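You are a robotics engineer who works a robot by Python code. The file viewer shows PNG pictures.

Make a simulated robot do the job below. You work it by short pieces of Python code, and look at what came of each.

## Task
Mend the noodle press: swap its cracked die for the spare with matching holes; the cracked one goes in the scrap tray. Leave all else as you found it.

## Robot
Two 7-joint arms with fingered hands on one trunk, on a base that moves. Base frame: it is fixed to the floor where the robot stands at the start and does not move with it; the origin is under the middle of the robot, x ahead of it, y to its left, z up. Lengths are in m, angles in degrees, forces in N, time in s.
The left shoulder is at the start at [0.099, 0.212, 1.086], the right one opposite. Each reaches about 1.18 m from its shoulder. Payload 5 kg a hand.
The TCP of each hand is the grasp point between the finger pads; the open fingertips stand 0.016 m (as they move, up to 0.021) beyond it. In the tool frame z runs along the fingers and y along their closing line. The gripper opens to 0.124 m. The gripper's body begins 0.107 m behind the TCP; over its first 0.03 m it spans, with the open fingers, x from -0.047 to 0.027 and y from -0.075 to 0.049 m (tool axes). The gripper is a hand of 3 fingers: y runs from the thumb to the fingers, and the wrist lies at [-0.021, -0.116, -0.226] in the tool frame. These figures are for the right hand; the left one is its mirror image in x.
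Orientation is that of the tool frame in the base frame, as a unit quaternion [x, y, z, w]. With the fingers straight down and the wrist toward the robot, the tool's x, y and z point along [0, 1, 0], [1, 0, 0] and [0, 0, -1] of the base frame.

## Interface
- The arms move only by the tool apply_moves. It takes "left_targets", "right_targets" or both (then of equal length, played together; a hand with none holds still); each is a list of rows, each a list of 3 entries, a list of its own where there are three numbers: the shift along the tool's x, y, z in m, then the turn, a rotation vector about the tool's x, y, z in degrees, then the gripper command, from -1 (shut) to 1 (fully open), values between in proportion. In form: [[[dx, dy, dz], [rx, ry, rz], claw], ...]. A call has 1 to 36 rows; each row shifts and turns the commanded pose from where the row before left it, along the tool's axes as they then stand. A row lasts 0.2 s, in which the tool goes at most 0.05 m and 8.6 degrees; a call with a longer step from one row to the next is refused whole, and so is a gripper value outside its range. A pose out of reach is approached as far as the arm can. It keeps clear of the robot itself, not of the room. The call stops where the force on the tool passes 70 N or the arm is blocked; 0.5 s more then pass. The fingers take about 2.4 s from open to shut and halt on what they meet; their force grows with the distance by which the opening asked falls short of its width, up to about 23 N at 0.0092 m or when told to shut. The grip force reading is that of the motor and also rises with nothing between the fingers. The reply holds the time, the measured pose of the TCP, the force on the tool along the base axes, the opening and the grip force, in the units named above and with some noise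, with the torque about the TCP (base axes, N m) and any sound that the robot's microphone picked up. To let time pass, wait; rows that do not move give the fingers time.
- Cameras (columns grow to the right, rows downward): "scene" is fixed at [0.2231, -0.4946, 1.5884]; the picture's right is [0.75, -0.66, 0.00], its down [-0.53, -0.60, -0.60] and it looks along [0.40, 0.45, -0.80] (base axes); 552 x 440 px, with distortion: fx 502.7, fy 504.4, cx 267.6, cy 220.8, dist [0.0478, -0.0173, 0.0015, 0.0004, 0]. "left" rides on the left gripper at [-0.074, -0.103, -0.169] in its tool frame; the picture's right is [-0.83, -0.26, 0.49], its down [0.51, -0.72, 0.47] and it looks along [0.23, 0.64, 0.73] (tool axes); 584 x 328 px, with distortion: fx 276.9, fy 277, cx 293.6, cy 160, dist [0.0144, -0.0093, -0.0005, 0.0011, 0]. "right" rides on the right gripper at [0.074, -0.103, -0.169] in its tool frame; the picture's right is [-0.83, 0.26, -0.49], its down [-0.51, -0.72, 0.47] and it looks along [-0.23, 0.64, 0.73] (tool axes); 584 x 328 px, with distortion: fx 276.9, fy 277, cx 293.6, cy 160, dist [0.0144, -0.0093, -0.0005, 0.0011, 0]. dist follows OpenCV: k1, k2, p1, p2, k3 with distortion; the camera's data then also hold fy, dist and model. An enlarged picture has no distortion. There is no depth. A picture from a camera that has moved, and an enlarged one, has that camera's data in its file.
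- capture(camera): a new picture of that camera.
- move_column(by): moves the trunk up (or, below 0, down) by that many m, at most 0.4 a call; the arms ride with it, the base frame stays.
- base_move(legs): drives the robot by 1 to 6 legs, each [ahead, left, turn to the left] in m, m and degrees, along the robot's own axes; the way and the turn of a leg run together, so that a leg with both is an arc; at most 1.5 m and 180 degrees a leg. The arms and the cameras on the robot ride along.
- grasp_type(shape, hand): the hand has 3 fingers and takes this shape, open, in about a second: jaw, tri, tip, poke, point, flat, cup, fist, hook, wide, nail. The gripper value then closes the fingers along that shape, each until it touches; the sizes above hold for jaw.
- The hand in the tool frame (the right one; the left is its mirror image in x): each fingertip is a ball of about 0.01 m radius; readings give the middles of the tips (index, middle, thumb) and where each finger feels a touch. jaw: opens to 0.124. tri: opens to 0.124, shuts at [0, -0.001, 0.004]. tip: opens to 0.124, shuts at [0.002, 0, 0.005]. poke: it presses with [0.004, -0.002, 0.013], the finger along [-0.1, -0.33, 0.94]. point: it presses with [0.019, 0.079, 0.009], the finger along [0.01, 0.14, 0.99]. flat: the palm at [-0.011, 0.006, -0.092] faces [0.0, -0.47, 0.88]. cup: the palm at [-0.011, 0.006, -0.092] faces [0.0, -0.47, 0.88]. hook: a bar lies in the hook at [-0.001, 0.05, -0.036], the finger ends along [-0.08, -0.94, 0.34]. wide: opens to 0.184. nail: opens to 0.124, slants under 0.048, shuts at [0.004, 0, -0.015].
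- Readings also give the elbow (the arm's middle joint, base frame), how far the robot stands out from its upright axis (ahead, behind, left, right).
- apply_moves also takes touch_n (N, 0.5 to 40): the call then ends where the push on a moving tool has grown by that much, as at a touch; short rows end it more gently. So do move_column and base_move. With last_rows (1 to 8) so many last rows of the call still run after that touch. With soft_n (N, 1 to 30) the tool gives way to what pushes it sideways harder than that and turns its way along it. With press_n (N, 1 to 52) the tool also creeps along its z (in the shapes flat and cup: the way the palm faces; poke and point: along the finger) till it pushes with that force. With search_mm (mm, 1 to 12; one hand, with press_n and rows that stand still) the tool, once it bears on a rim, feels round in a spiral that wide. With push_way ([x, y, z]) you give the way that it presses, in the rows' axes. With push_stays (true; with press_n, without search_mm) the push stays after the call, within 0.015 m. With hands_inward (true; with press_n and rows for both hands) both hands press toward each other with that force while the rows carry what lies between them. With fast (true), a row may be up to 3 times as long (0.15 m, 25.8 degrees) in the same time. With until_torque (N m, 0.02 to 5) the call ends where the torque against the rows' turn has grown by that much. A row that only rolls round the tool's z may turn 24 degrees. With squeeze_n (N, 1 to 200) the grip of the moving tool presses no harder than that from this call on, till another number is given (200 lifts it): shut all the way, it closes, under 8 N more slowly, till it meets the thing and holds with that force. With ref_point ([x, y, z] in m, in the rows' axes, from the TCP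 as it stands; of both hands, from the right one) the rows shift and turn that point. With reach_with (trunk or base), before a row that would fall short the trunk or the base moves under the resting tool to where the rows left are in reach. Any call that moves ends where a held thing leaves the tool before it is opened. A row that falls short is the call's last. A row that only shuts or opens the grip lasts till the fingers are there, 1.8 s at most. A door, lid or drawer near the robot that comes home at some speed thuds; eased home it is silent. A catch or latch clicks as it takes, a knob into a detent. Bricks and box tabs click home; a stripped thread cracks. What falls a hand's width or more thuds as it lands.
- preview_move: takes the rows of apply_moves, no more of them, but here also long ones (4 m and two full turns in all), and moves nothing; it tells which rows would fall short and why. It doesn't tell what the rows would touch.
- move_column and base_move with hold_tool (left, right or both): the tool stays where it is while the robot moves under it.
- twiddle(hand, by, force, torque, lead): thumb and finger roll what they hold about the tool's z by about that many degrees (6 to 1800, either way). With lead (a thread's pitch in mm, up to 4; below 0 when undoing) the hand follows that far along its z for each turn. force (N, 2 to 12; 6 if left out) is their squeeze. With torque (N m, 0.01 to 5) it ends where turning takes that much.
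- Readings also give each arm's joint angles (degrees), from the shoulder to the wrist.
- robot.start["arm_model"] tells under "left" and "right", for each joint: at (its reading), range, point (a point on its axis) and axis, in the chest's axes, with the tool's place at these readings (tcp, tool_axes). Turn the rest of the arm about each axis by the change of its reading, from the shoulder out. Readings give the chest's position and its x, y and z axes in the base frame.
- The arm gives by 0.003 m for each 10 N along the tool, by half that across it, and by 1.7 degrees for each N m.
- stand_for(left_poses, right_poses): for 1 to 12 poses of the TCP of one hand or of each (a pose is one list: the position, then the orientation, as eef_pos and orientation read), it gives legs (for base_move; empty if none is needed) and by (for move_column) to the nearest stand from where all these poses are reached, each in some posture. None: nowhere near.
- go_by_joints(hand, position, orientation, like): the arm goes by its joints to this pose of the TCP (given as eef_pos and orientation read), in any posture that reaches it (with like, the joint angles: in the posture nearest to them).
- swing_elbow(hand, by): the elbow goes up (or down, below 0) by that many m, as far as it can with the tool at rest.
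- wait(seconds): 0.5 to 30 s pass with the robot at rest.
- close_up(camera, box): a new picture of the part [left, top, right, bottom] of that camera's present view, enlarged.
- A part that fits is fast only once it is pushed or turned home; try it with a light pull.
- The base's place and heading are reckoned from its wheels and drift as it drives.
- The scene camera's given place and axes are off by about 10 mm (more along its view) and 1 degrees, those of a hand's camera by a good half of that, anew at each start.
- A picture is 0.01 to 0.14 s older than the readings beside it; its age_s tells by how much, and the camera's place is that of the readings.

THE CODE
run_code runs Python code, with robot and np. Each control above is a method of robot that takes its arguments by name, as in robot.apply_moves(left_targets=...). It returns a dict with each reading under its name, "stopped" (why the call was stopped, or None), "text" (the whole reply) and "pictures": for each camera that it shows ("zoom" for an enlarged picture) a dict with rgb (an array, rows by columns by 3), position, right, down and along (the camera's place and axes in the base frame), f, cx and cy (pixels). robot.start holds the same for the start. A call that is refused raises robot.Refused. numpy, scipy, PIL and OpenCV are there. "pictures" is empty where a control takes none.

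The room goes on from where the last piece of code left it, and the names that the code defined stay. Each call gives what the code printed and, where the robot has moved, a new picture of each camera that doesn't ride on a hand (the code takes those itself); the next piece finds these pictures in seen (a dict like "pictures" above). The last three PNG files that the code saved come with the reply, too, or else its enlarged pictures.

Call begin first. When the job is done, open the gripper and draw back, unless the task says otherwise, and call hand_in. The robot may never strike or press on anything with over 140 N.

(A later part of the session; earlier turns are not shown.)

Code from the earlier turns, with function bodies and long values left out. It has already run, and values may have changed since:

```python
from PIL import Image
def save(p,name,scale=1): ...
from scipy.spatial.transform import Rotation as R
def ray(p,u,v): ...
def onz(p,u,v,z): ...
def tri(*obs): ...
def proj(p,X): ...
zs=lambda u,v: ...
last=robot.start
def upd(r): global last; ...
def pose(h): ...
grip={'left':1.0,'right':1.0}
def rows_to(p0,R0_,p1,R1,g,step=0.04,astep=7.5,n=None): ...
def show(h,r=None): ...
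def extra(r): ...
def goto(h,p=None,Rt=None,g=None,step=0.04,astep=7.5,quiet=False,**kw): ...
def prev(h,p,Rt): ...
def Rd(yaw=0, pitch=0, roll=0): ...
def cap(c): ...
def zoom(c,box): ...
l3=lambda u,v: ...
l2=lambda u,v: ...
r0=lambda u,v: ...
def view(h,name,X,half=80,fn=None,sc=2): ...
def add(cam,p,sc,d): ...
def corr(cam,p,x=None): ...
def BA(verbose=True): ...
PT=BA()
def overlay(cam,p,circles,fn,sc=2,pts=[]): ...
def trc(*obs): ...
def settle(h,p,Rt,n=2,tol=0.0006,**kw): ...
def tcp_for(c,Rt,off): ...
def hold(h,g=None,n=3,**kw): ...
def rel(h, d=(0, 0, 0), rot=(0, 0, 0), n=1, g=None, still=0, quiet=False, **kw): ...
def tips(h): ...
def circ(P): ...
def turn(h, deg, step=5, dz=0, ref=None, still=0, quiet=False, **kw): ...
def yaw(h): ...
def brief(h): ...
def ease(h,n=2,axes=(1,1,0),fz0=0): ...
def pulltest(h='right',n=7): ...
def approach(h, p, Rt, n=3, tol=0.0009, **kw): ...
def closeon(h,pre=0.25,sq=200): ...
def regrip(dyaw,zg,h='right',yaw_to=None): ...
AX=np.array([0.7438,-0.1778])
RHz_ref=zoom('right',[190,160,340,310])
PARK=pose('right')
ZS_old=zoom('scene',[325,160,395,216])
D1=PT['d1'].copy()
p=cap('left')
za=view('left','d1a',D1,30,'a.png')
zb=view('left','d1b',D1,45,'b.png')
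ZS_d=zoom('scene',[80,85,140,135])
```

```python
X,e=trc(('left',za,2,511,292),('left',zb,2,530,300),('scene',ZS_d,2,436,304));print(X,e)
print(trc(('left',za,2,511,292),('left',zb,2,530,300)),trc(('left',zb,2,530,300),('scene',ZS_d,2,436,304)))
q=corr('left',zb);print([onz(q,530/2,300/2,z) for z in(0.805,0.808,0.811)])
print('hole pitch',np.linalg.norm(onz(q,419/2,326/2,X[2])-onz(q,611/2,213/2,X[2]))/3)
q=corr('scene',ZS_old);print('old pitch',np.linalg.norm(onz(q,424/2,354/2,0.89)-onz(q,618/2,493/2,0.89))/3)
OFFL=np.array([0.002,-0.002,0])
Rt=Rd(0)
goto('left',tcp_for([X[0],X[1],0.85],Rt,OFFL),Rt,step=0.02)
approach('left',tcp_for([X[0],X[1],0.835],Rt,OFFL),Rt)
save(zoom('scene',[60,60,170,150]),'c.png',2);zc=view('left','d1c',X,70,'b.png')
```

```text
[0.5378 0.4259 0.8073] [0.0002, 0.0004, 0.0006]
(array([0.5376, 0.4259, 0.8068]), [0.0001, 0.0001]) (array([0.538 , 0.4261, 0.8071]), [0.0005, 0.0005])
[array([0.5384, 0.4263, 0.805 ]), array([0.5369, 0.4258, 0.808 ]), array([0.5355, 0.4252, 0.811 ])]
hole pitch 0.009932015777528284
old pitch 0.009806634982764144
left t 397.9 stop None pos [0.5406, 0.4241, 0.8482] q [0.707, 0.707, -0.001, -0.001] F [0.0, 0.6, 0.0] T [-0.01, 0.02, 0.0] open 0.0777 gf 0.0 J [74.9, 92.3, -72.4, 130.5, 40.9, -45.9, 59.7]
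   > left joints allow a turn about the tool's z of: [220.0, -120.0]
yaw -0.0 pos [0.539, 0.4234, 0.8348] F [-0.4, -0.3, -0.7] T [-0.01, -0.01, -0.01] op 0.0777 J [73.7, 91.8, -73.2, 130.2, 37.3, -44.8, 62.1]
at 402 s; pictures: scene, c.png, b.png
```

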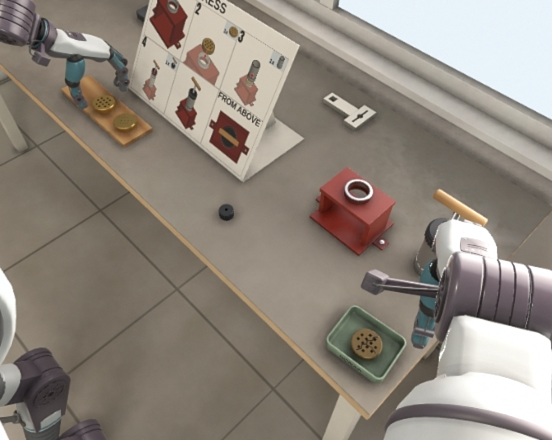

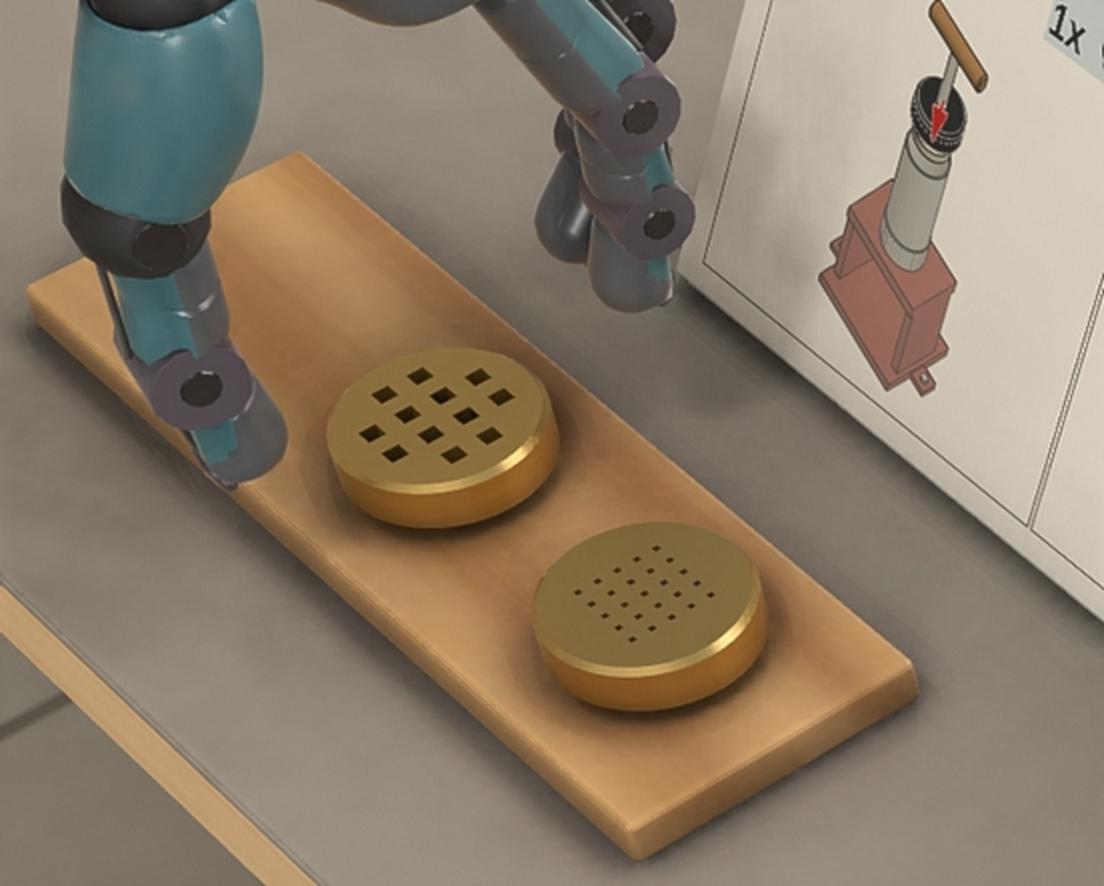

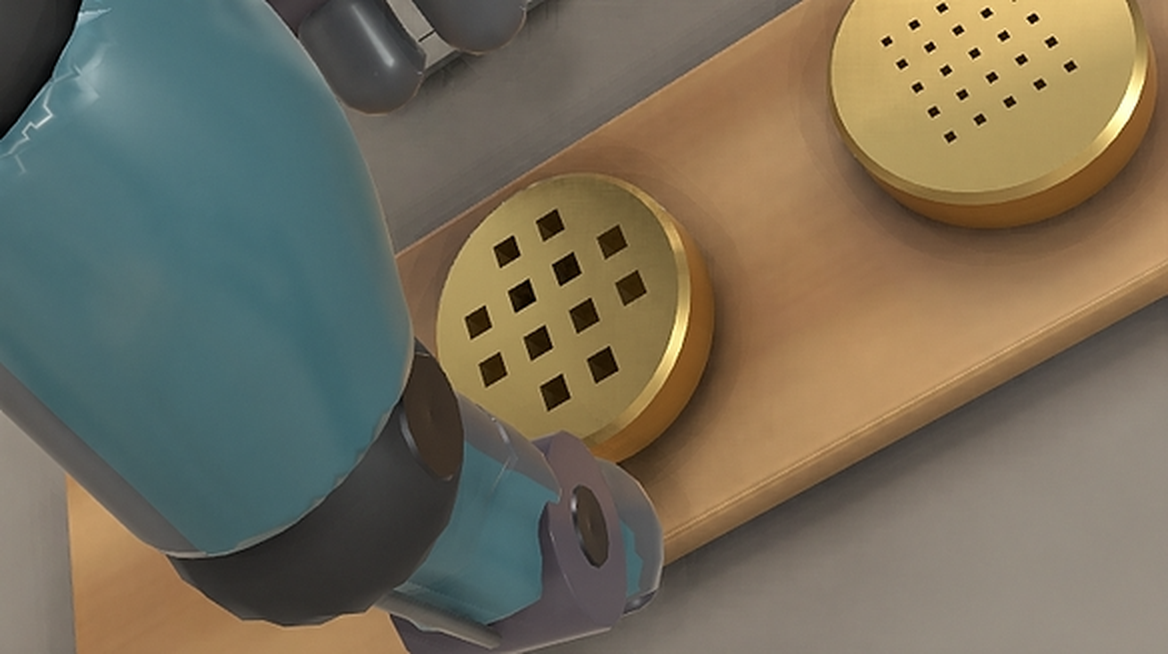

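```python
r=goto('left',tcp_for([X[0],X[1],0.810],Rt,OFFL),Rt,step=0.003,touch_n=3,quiet=True);print(r['stopped'])
approach('left',tcp_for([X[0],X[1],0.8072],Rt,OFFL),Rt,tol=0.001)
closeon('left',pre=0.0,sq=12);print(circ(tips('left')),tips('left'),circ(last['left_fingertips']))
zd=view('left','d1d',X,70,'a.png')
LP=pose('left')
r=rel('left',[0,0,0.04],n=14,touch_n=6,still=2)
save(zoom('scene',[60,60,170,150]),'c.png',2)
```

```text
None
yaw 0.0 pos [0.5398, 0.4236, 0.8079] F [0.2, 0.0, 0.6] T [0.01, 0.01, 0.01] op 0.0777 J [71.9, 90.1, -74.2, 128.3, 34.6, -43.8, 63.4] 
yaw 0.0 pos [0.5398, 0.4235, 0.808] F [0.8, 0.0, -0.2] T [-0.01, -0.03, -0.02] op 0.0457 J [71.9, 90.1, -74.2, 128.3, 34.5, -43.7, 63.5] 
yaw -0.0 pos [0.5399, 0.4234, 0.8081] F [1.5, -0.9, -0.2] T [0.02, -0.04, -0.01] op 0.0428 J [71.9, 90.1, -74.2, 128.3, 34.6, -43.8, 63.5] 
[[-0.0087, 0.0292, 0.0039], [0.0168, 0.0288, 0.005], [-0.0003, -0.0349, 0.004]] [[-0.0049, 0.0221, 0.0049], [0.014, 0.0219, 0.0061], [0.0002, -0.0282, 0.004]] 11.7
(array([0.5381, 0.427 ]), np.float64(0.03333275224794735)) [[0.5691 0.4147 0.8042]
 [0.5687 0.4402 0.8032]
 [0.505  0.4231 0.8041]] (array([ 0.0036, -0.0018]), np.float64(0.03333220849763341))
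left t 416.8 stop None pos [0.5394, 0.4257, 0.8483] q [0.707, 0.707, -0.001, 0.0] F [0.3, 0.5, -2.0] T [0.0, -0.01, -0.02] open 0.0425 gf 12.2 J [73.5, 92.5, -71.1, 130.5, 40.8, -45.7, 59.7]
   > left_touch: [[-0.0048, 0.0228, 0.0052], [0.0146, 0.0218, 0.0051], [0.0009, -0.0274, 0.0041]]
   > left joints allow a turn about the tool's z of: [220.0, -120.0]
at 417 s; pictures: scene, a.png, c.png
```

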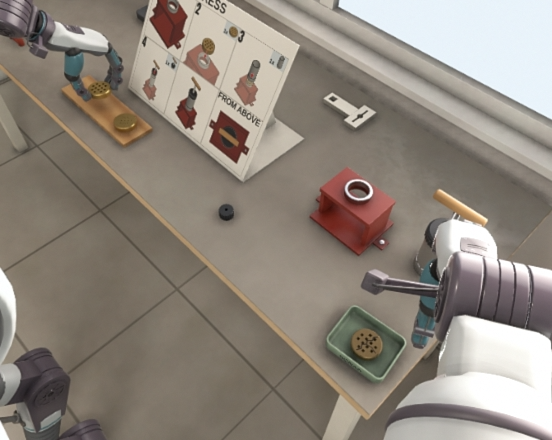

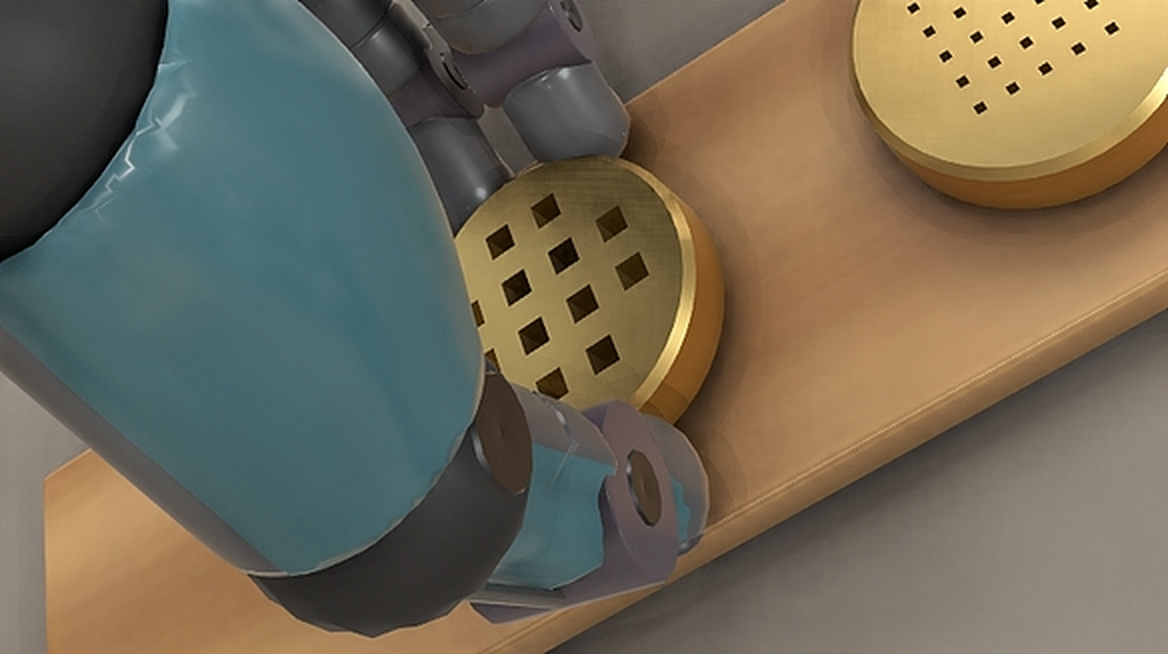

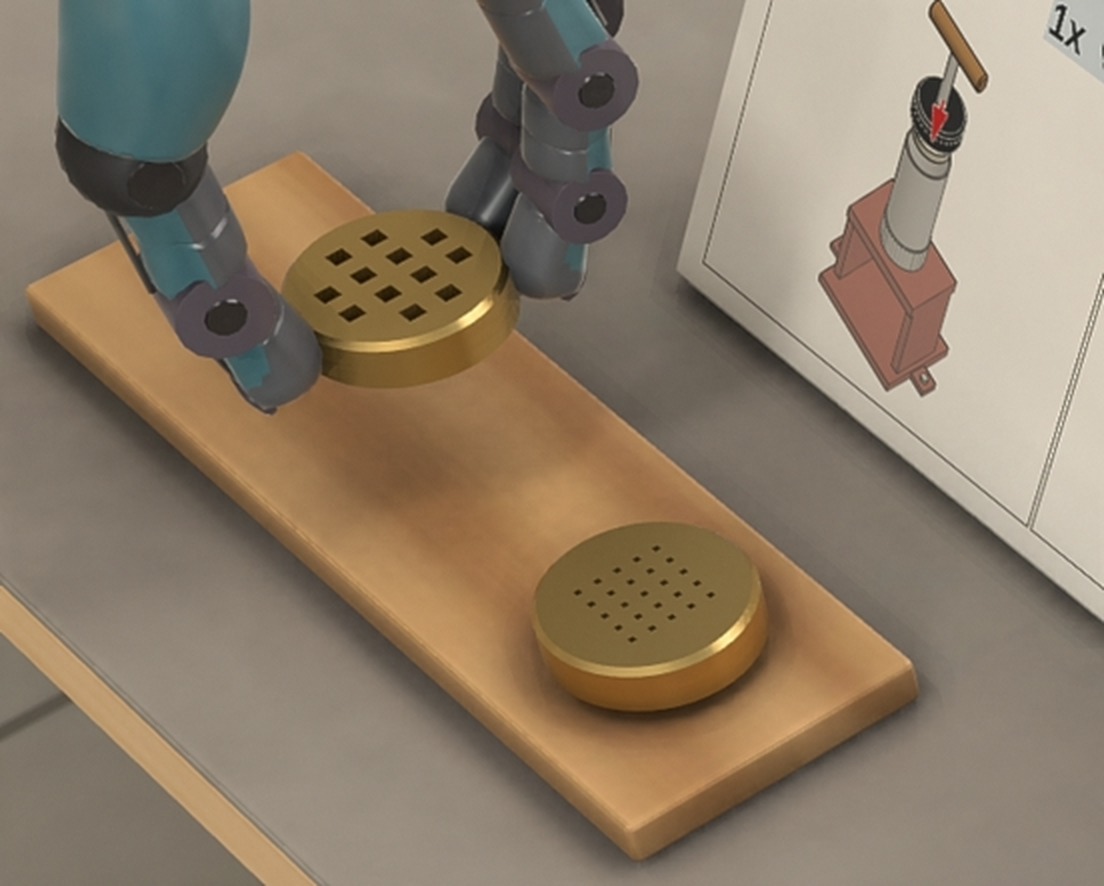

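```python
def prevpath(h,way):
    p0,R0_=pose(h);rows=[]
    for p,Rt in way:
        rows+=rows_to(p0,R0_,np.array(p,float),Rt,grip[h],0.05,8);p0,R0_=np.array(p,float),Rt
    print(len(rows),robot.preview_move(**{h+'_targets':rows})['text'])
way=[([0.56,0.425,0.98],Rd(0)),([0.61,0.25,1.0],Rd(0)),([0.62,-0.08,1.0],Rd(0)),([0.745,-0.178,0.96],Rd(0)),([0.745,-0.178,0.89],Rd(0))]
prevpath('left',way)
for p,Rt in way[:3]:
    r=goto('left',p,Rt,step=0.02);print(last['left_elbow'])
    if r['stopped']: break
```

```text
20 every row is in reach
left fingertips at the last pose, as now bent (base frame): [[0.773, -0.189, 0.886], [0.773, -0.164, 0.885], [0.709, -0.179, 0.886]]
left t 418.7 stop None pos [0.5601, 0.4233, 0.9796] q [0.707, 0.707, -0.001, 0.0] F [-0.4, 0.1, -2.8] T [0.02, -0.01, -0.01] open 0.0416 gf 12.2 J [83.0, 94.4, -60.6, 132.3, 61.6, -56.9, 47.8]
   > left_touch: [[-0.0049, 0.0231, 0.0048], [0.0124, 0.0223, 0.0049], [-0.0002, -0.0269, 0.0037]]
   > left joints allow a turn about the tool's z of: [210.0, -70.0]
[0.077, 0.6913, 1.2488]
left t 421.2 stop None pos [0.6076, 0.2504, 0.9994] q [0.707, 0.707, 0.0, -0.001] F [0.2, -0.1, -2.1] T [-0.01, -0.02, -0.04] open 0.0415 gf 12.2 J [91.3, 68.5, -62.4, 134.3, 52.5, -81.5, 63.1]
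   > left_touch: [[-0.0043, 0.0237, 0.0044], [0.0133, 0.0224, 0.005], [-0.0006, -0.0271, 0.0043]]
   > left joints allow a turn about the tool's z of: [230.0, -100.0]
[0.2631, 0.6449, 1.1608]
left t 425.2 stop None pos [0.6216, -0.0789, 1.0005] q [0.707, 0.707, 0.0, -0.001] F [0.6, 0.5, -2.3] T [0.02, 0.01, -0.03] open 0.0415 gf 12.4 J [102.4, 23.9, -75.9, 122.1, 44.0, -104.4, 85.8]
   > left_touch: [[-0.0047, 0.0228, 0.0051], [0.0133, 0.0227, 0.0048], [0.0011, -0.0279, 0.0031]]
   > left joints allow a turn about the tool's z of: [250.0, -80.0]
[0.5114, 0.3757, 1.1236]
at 425 s; pictures: scene
```

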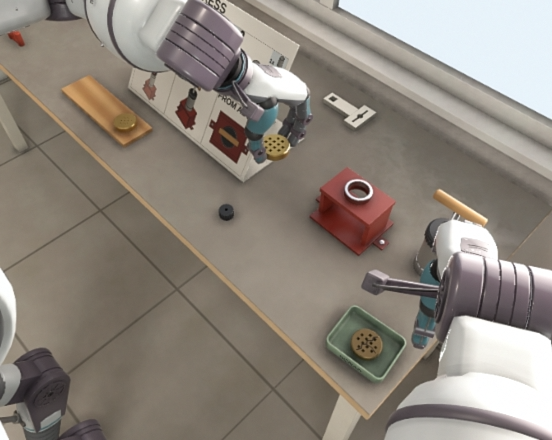

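```python
Rt=Rd(0);OFFL=np.array([0.002,-0.002,0])
goto('left',[0.70,-0.16,0.97],Rt,step=0.02);print(last['left_elbow'])
goto('left',tcp_for([*AX,0.93],Rt,OFFL),Rt,step=0.012);print(last['left_elbow'])
approach('left',tcp_for([*AX,0.915],Rt,OFFL),Rt);print(last['left_elbow'])
ZS1=zoom('scene',[325,160,395,216]);save(ZS1,'a.png',2)
zr=view('right','seat1',[*AX,0.895],35,'b.png')
zl=view('left','seat1l',[*AX,0.895],60,'c.png')
```

```text
left t 426.8 stop None pos [0.6994, -0.1597, 0.9695] q [0.707, 0.707, 0.0, -0.002] F [-0.2, 0.2, -2.2] T [-0.02, 0.02, -0.02] open 0.0423 gf 11.8 J [102.7, 14.1, -78.7, 104.4, 40.6, -97.3, 81.6]
   > left_touch: [[-0.0048, 0.0227, 0.005], [0.0136, 0.0221, 0.0051], [0.0007, -0.0272, 0.0042]]
   > left joints allow a turn about the tool's z of: [240.0, -100.0]
[0.5322, 0.2934, 1.1213]
left t 428.3 stop None pos [0.7462, -0.182, 0.9301] q [0.708, 0.706, 0.001, 0.002] F [0.0, 0.3, -2.1] T [0.0, -0.04, 0.0] open 0.042 gf 12.4 J [101.3, 11.3, -80.6, 95.3, 37.9, -90.8, 79.0]
   > left_touch: [[-0.0052, 0.0229, 0.0042], [0.0135, 0.0219, 0.0051], [0.0014, -0.0276, 0.0045]]
   > left joints allow a turn about the tool's z of: [220.0, -110.0]
[0.536, 0.2718, 1.107]
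yaw -0.1 pos [0.7448, -0.18, 0.9162] F [0.9, -0.6, -1.9] T [-0.04, 0.01, 0.03] op 0.042 J [100.4, 11.2, -81.0, 94.8, 37.2, -90.3, 78.9] 
[0.5293, 0.2715, 1.1005]
at 433 s; pictures: scene, a.png, b.png, c.png
```

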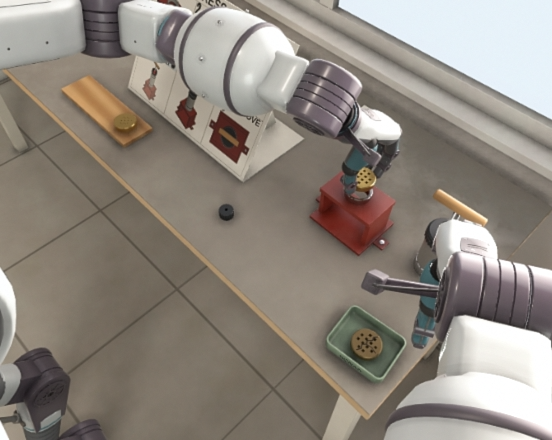

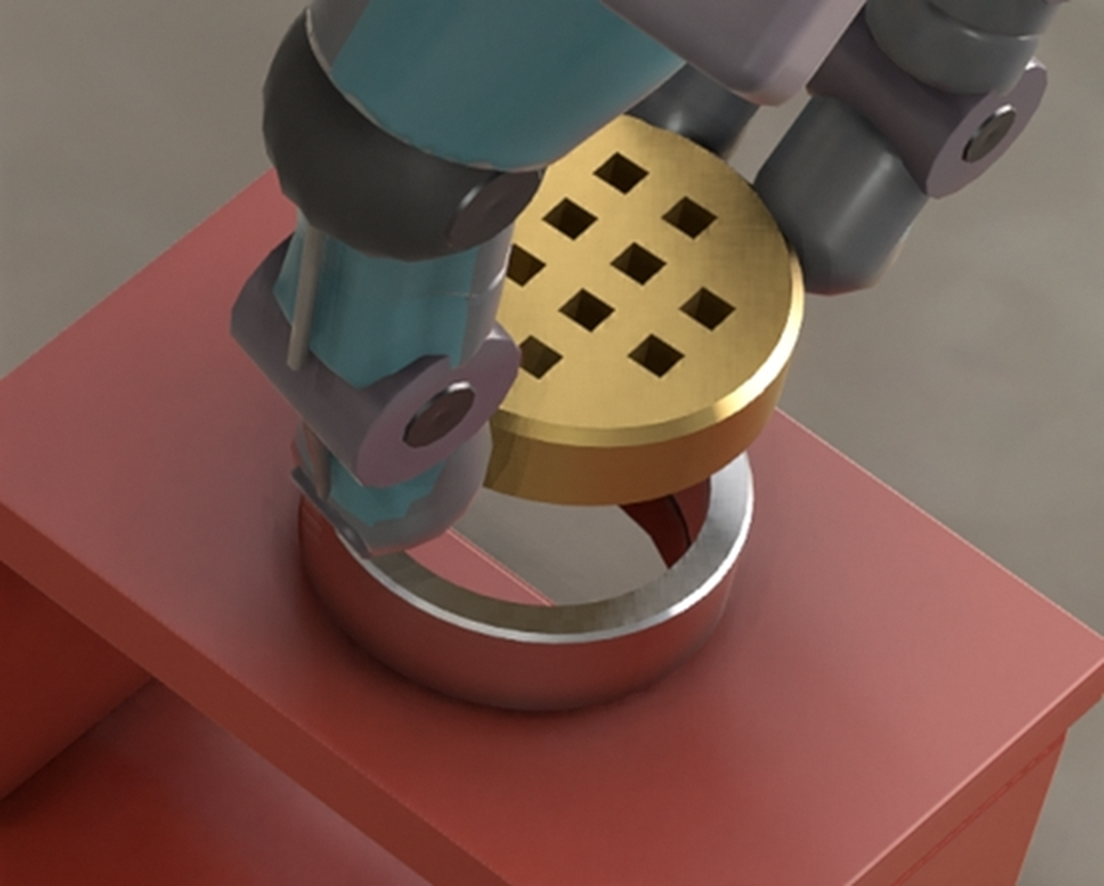

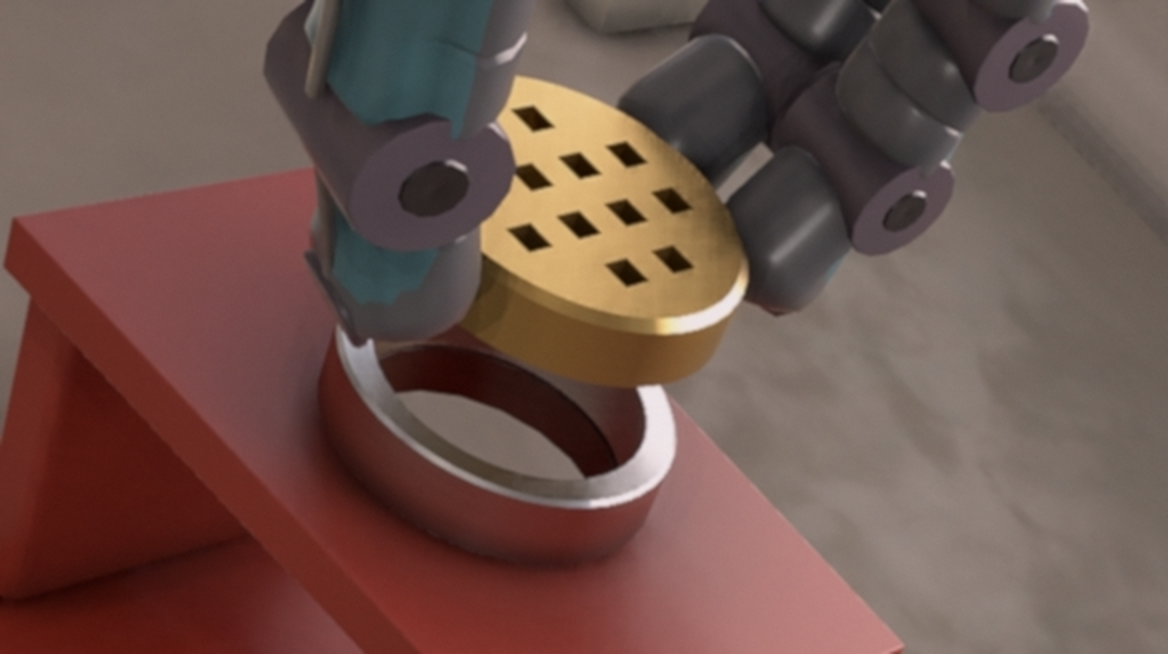

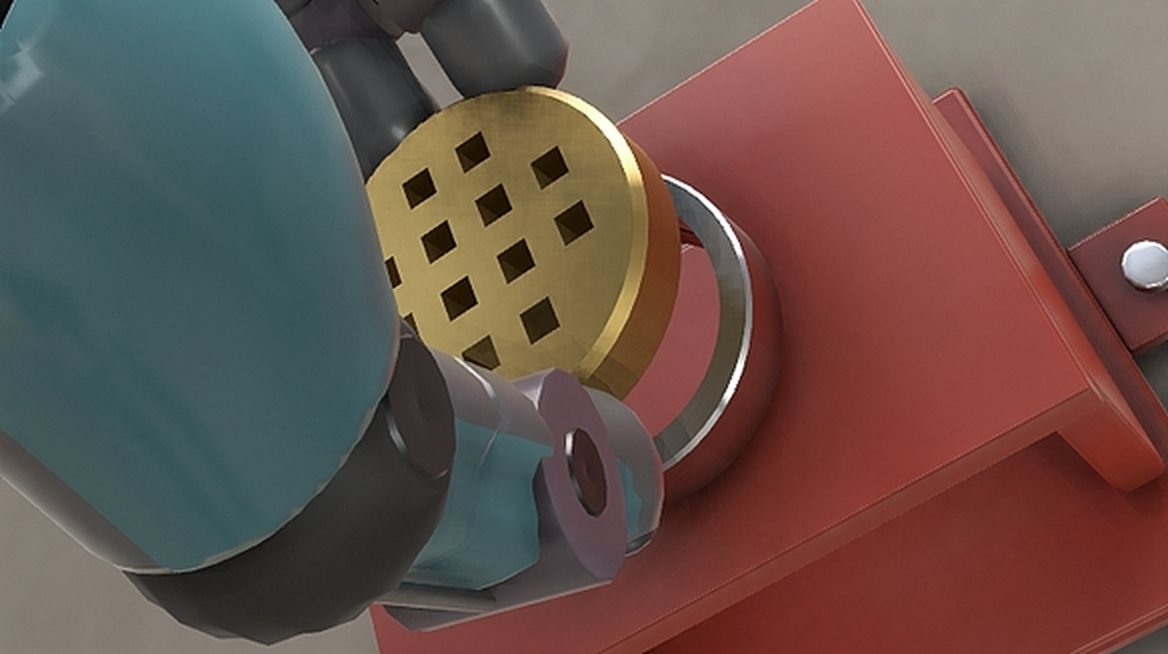

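```python
a=onz(corr('scene',ZS1),578/2,264/2,0.9154);b=onz(corr('scene',ZS_old),547/2,400/2,0.890);print(a,b,b-a)
e=b-a
tgt=np.array(last['left_eef_pos'])+[e[0],e[1],0];tgt[2]=0.902
approach('left',tgt,Rt,tol=0.0008)
ZS2=zoom('scene',[325,160,395,216]);save(ZS2,'a.png',2)
r=rel('left',[0,0,-0.018],n=18,touch_n=3)
upd(robot.wait(seconds=0.6));brief('left')
ZS3=zoom('scene',[325,160,395,216]);save(ZS3,'b.png',2)
zr=view('right','seat2',[*AX,0.895],35,'c.png')
```

```text
[ 0.7435 -0.1787  0.9154] [ 0.7446 -0.1783  0.89  ] [ 0.0012  0.0003 -0.0254]
yaw -0.1 pos [0.7464, -0.1793, 0.9023] F [-0.1, -0.6, -1.8] T [-0.03, -0.02, 0.0] op 0.0421 J [99.5, 11.3, -81.4, 94.4, 36.3, -89.5, 79.0] 
left t 440.4 stop stopped in row 13 (left hand): the force on the tool changed by as much as was asked; the commanded pose now lies on the row's line, as far along as the tool got pos [0.7468, -0.1803, 0.8926] q [0.708, 0.707, 0.001, -0.004] F [-1.0, -0.6, -0.9] T [-0.02, 0.03, 0.0] open 0.0422 gf 12.0 J [99.1, 11.2, -82.2, 93.9, 35.9, -88.7, 79.3]
   > left_touch: [[-0.0045, 0.0219, 0.0042], [0.0131, 0.0214, 0.0041], [0.0007, -0.028, 0.0043]]
   > left joints allow a turn about the tool's z of: [220.0, -110.0]
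   > stopped in row 13 (left hand): the force on the tool changed by as much as was asked; the commanded pose now lies on the row's line, as far along as the tool got
yaw -0.1 pos [0.7468, -0.1803, 0.8926] F [-1.0, 0.8, -2.9] T [0.04, 0.03, -0.03] op 0.0422 J [99.1, 11.2, -82.2, 93.9, 35.9, -88.6, 79.3]
at 442 s; pictures: scene, a.png, b.png, c.png
```

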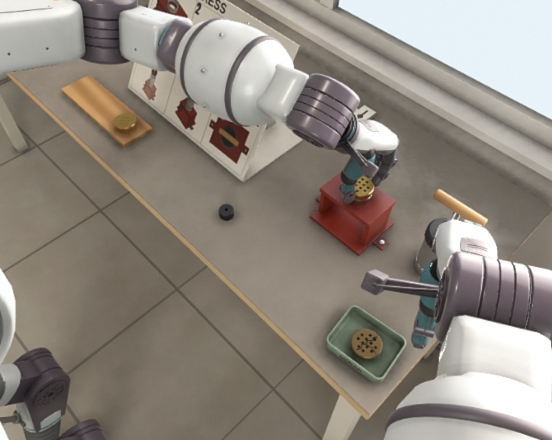

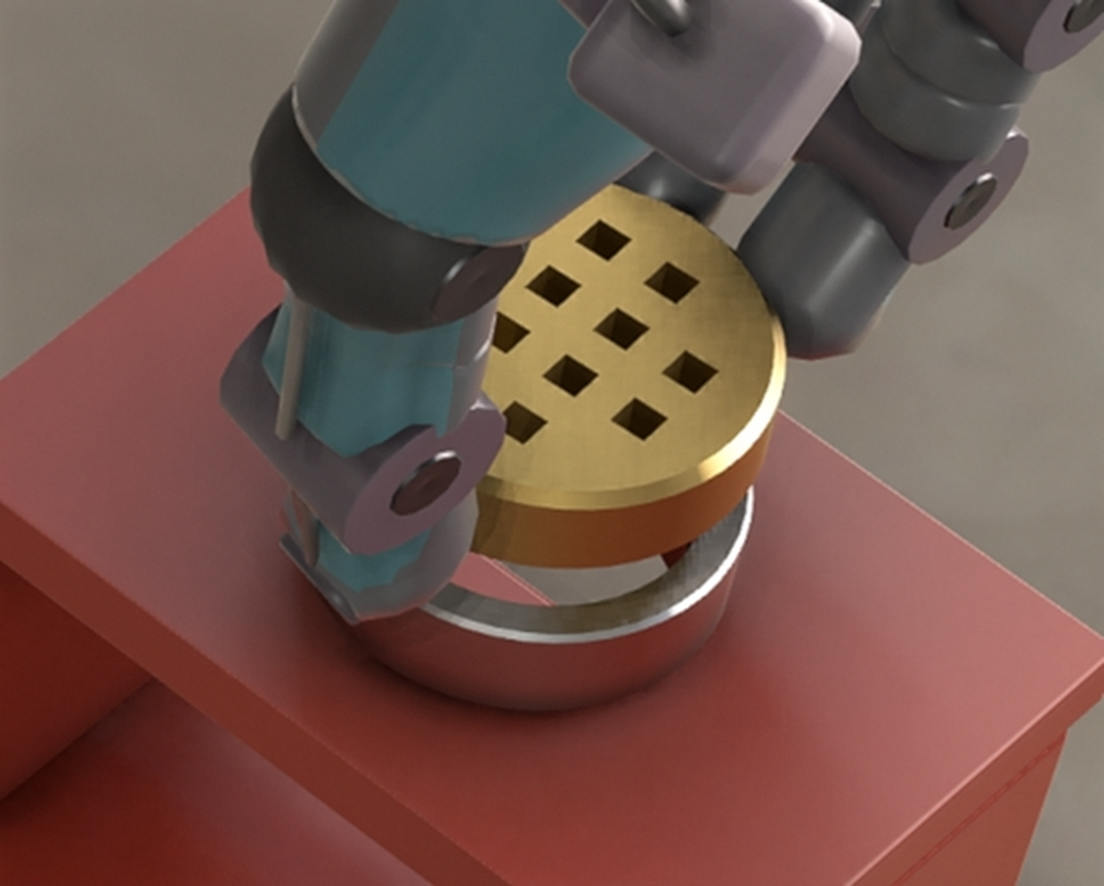

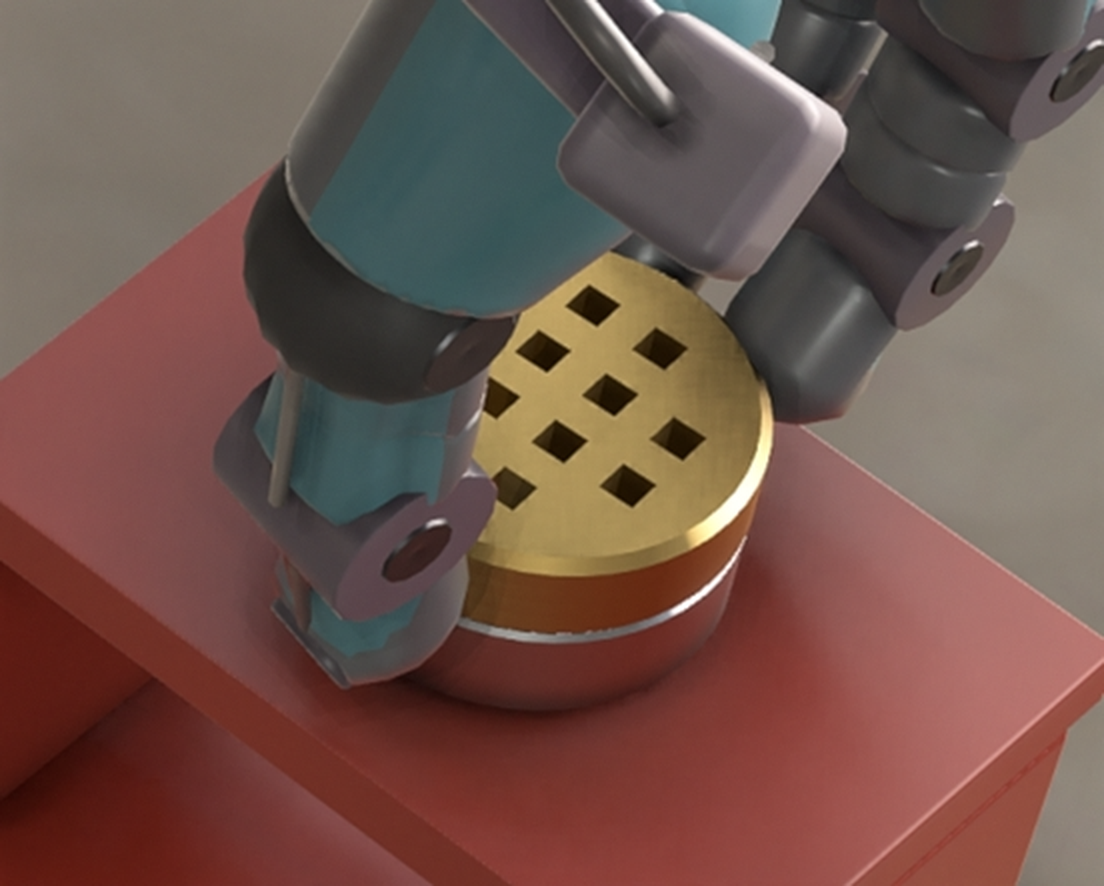

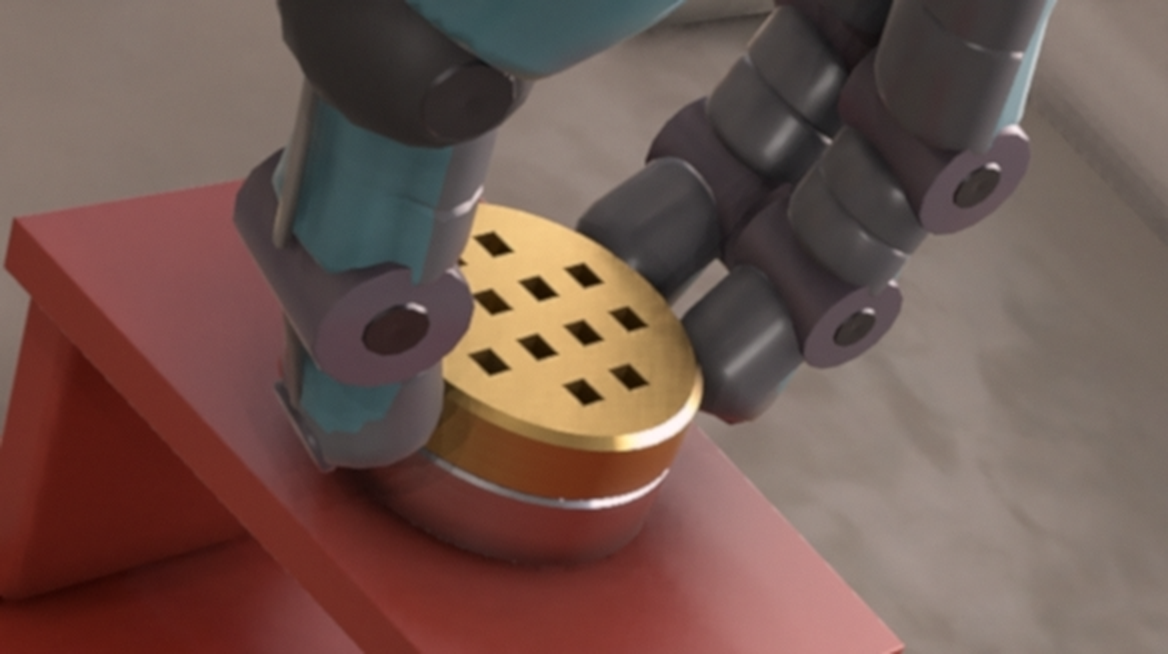

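```python
hold('left',None,6,press_n=4)
hold('left',0.2,5)
r=rel('left',[0,0,0.06],n=15,touch_n=5,still=1)
goto('left',[0.66,-0.10,1.0],Rd(0),step=0.02)
ZS4=zoom('scene',[325,160,395,216]);save(ZS4,'a.png',2)
zr=view('right','seat3',[*AX,0.885],30,'b.png')
zl=view('left','seat3l',[*AX,0.885],35,'c.png')
```

```text
left t 442.9 stop None pos [0.7469, -0.1805, 0.8922] q [0.708, 0.706, 0.001, -0.002] F [-1.4, -2.0, 1.8] T [0.0, 0.0, 0.0] open 0.0423 gf 11.8 J [99.0, 11.2, -82.1, 93.9, 35.8, -88.5, 79.3]
   > left_touch: [[-0.0048, 0.0219, 0.0053], [0.0128, 0.0225, 0.0057], [0.0019, -0.0282, 0.0045]]
   > left joints allow a turn about the tool's z of: [220.0, -110.0]
left t 446.1 stop None pos [0.7468, -0.1807, 0.8924] q [0.708, 0.707, 0.001, -0.002] F [0.0, -0.4, 0.3] T [0.0, 0.0, -0.01] open 0.0723 gf 0.1 J [99.0, 11.2, -82.1, 93.9, 35.8, -88.7, 79.3]
   > left joints allow a turn about the tool's z of: [220.0, -110.0]
left t 449.7 stop None pos [0.7463, -0.1799, 0.9499] q [0.708, 0.707, 0.001, -0.002] F [1.3, -0.7, -0.7] T [0.02, 0.03, -0.01] open 0.0723 gf 0.1 J [102.1, 11.0, -79.1, 95.4, 39.1, -92.4, 77.9]
   > left joints allow a turn about the tool's z of: [220.0, -110.0]
left t 451.7 stop None pos [0.6597, -0.0991, 0.9992] q [0.708, 0.706, -0.004, 0.0] F [-0.4, -0.5, -0.5] T [-0.01, 0.04, 0.02] open 0.0723 gf 0.0 J [102.6, 21.4, -75.6, 115.3, 43.4, -101.3, 82.6]
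   > left joints allow a turn about the tool's z of: [250.0, -90.0]
at 453 s; pictures: scene, a.png, b.png, c.png
```

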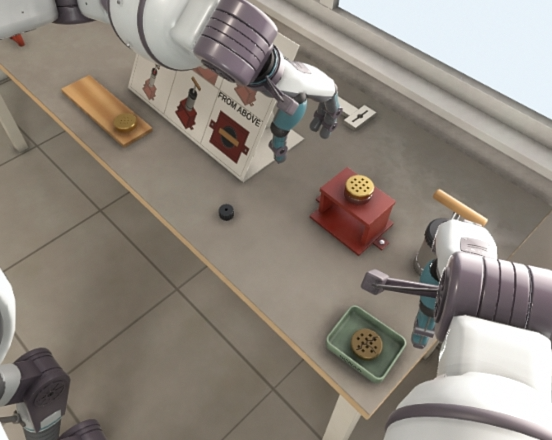

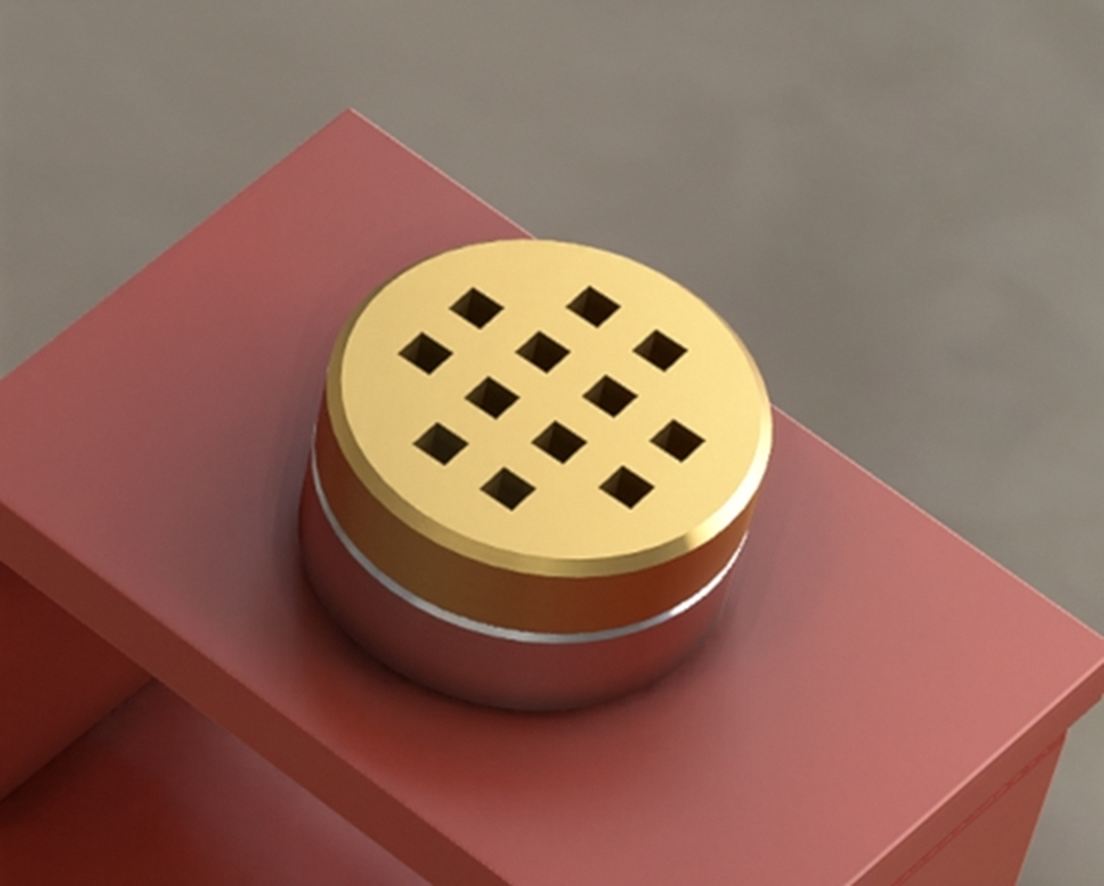

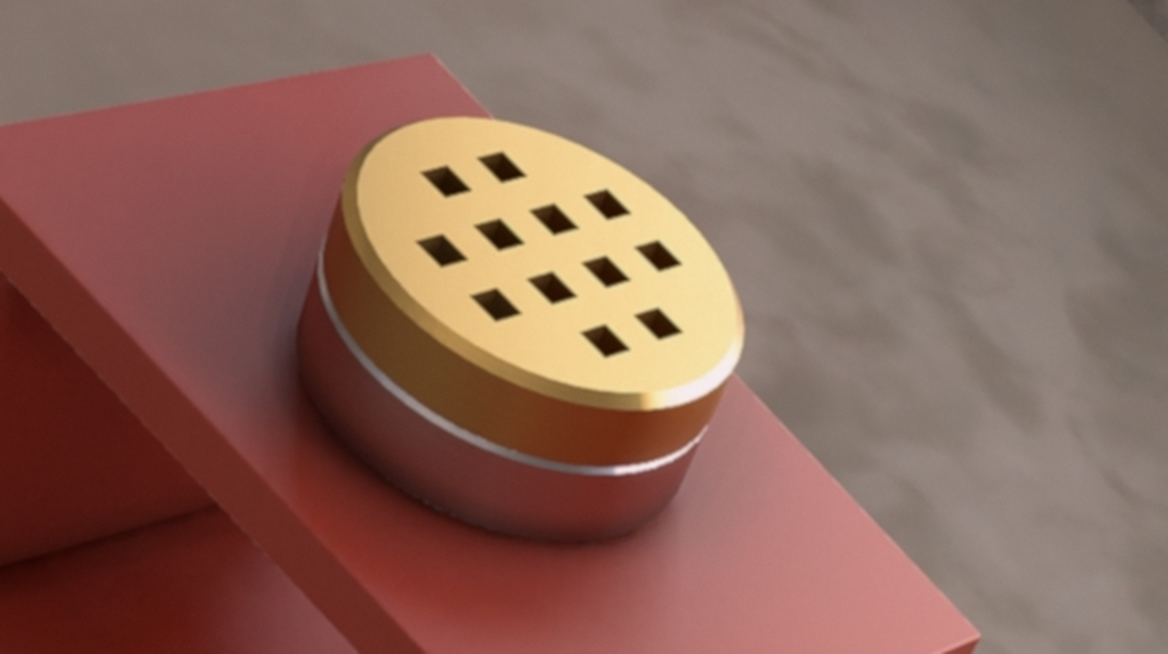

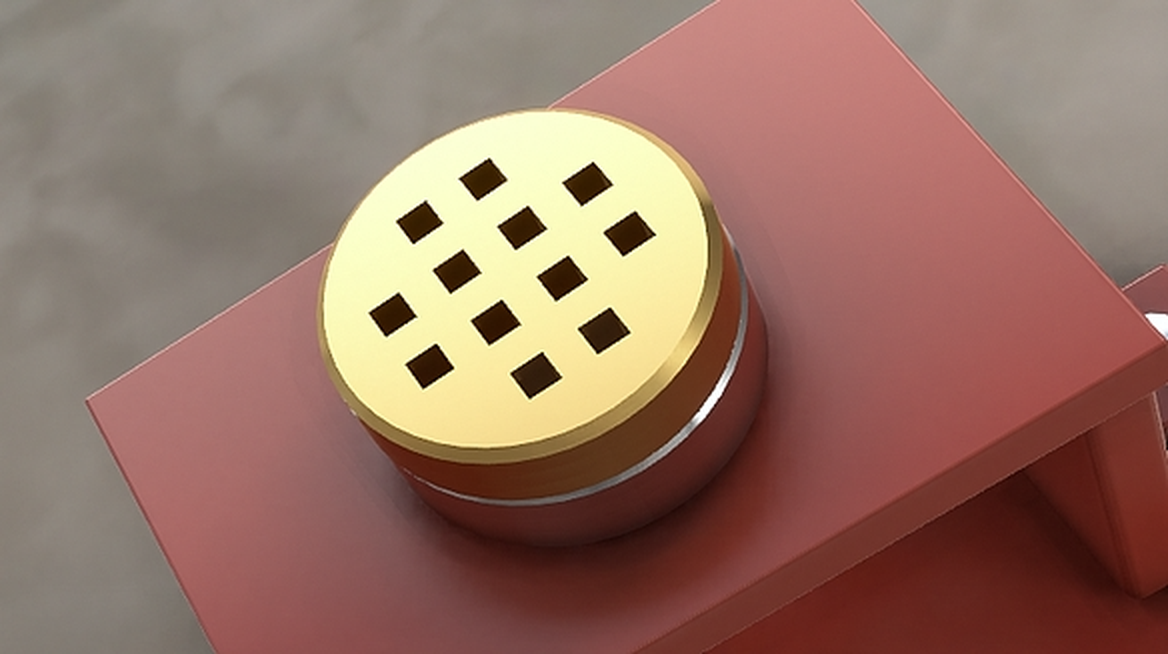

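```python
RL=R.from_quat([0.796,0.601,0.043,0.055])
goto('left',[0.60,-0.05,1.08],Rd(-8),step=0.03)
goto('left',[0.535,0.028,1.118],RL,step=0.02,g=1)
print(last['left_elbow'])
Rt=PARK[1];Rt=Rd(2.3)
goto('right',[0.62,-0.40,1.03],Rd(10),g=0.9)
goto('right',[PARK[0][0],PARK[0][1],1.02],Rt,step=0.03)
approach('right',[PARK[0][0],PARK[0][1],1.01],Rt,n=2,tol=0.0015)
r=goto('right',PARK[0]+[0,0,0.003],Rt,step=0.005,touch_n=4,quiet=True);print(r['stopped'])
if not r['stopped']: approach('right',PARK[0],Rt)
save(zoom('left',[390,0,510,120]),'a.png',2)
```

```text
left t 454.1 stop None pos [0.6002, -0.0513, 1.0786] q [0.754, 0.657, -0.001, 0.003] F [0.6, -0.1, -0.3] T [-0.03, 0.04, 0.01] open 0.0723 gf 0.0 J [109.7, 29.2, -72.4, 126.8, 54.8, -101.2, 80.2]
   > left joints allow a turn about the tool's z of: [250.0, -130.0]
left t 455.9 stop None pos [0.5358, 0.0268, 1.1191] q [0.797, 0.6, 0.044, 0.054] F [0.7, 0.1, 0.1] T [-0.03, 0.02, 0.0] open 0.1228 gf 0.1 J [110.7, 42.5, -66.6, 142.8, 56.8, -97.5, 75.4]
   > left joints allow a turn about the tool's z of: [250.0, -100.0]
[0.4461, 0.5106, 1.2033]
right t 456.9 stop None pos [0.6193, -0.3989, 1.0315] q [0.644, 0.765, -0.001, 0.002] F [-0.3, 1.1, 1.3] T [-0.02, 0.05, 0.01] open 0.1155 gf 0.2 J [-21.0, 95.2, 49.5, 124.6, 72.9, -56.9, 35.0]
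   > right joints allow a turn about the tool's z of: [130.0, -200.0]
right t 459.1 stop None pos [0.7811, -0.3476, 1.0197] q [0.691, 0.723, -0.002, -0.002] F [-1.3, 1.0, 0.1] T [0.03, 0.01, 0.0] open 0.1155 gf 0.0 J [-30.7, 120.0, 50.5, 105.3, 73.8, -47.8, 50.0]
   > right joints allow a turn about the tool's z of: [140.0, -190.0]
yaw 2.1 pos [0.7828, -0.3507, 1.0115] F [0.3, 0.9, 0.1] T [-0.02, 0.0, -0.01] op 0.1155 J [-31.1, 119.9, 50.0, 105.5, 71.9, -47.3, 51.4] 
None
yaw 2.3 pos [0.781, -0.3499, 0.8888] F [-0.5, 0.2, 0.5] T [0.04, -0.02, 0.01] op 0.1155 J [-41.7, 121.9, 47.7, 103.6, 59.3, -39.0, 61.4]
at 472 s; pictures: scene, a.png
```

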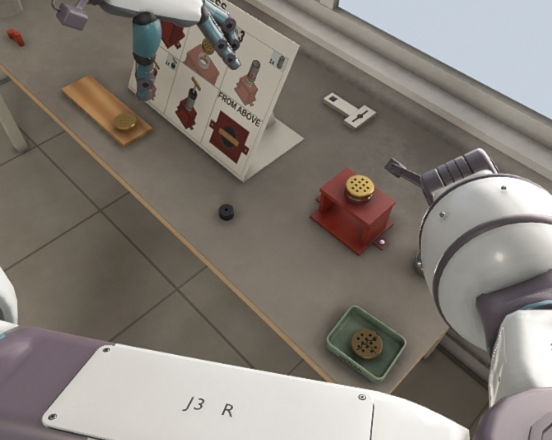

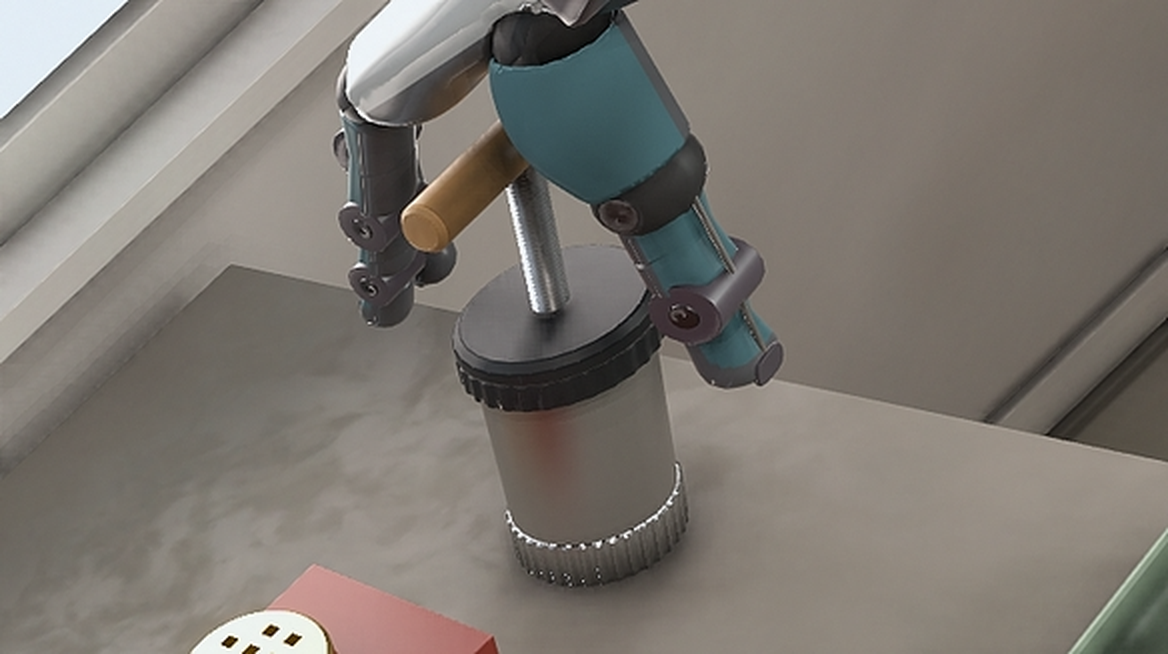

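```python
closeon('right')
r=rel('right',[0,0,0.03],n=10,still=2)
RHz2=zoom('right',[190,160,340,310])
a=RHz_ref['rgb'];b=RHz2['rgb']
Image.fromarray(np.vstack([a,b])).resize((1168,1308)).save('a.png')
print(last['right_fingertips'])
```

```text
yaw 2.2 pos [0.781, -0.3499, 0.8888] F [1.2, -0.4, -0.2] T [0.0, -0.03, -0.01] op 0.0566 J [-41.6, 121.9, 47.7, 103.6, 59.2, -39.1, 61.4] 
yaw 2.3 pos [0.7819, -0.3497, 0.8889] F [0.1, -1.4, -0.2] T [0.07, 0.03, 0.03] op 0.0539 J [-41.6, 121.9, 47.7, 103.6, 59.4, -39.0, 61.3] 
[[0.0085, 0.0346, 0.0054], [-0.0158, 0.0328, 0.0055], [-0.0013, -0.0441, 0.0035]] [[0.0092, 0.0285, 0.0049], [-0.0131, 0.0262, 0.0039], [0.0004, -0.0359, 0.004]] 22.7
right t 479.7 stop None pos [0.7821, -0.3493, 0.9197] q [0.693, 0.721, -0.002, 0.0] F [-0.5, 0.6, -5.2] T [-0.01, -0.01, 0.01] open 0.0537 gf 22.8 J [-39.2, 121.2, 48.2, 104.4, 62.5, -41.0, 58.6]
   > right_touch: [[0.0076, 0.0294, 0.0038], [-0.0129, 0.0265, 0.0034], [0.0008, -0.0375, 0.0037]]
   > right joints allow a turn about the tool's z of: [140.0, -20.0]
[[0.0085, 0.0346, 0.0054], [-0.0158, 0.0328, 0.0055], [0.0001, -0.0439, 0.0036]]
at 480 s; pictures: scene, a.png
```

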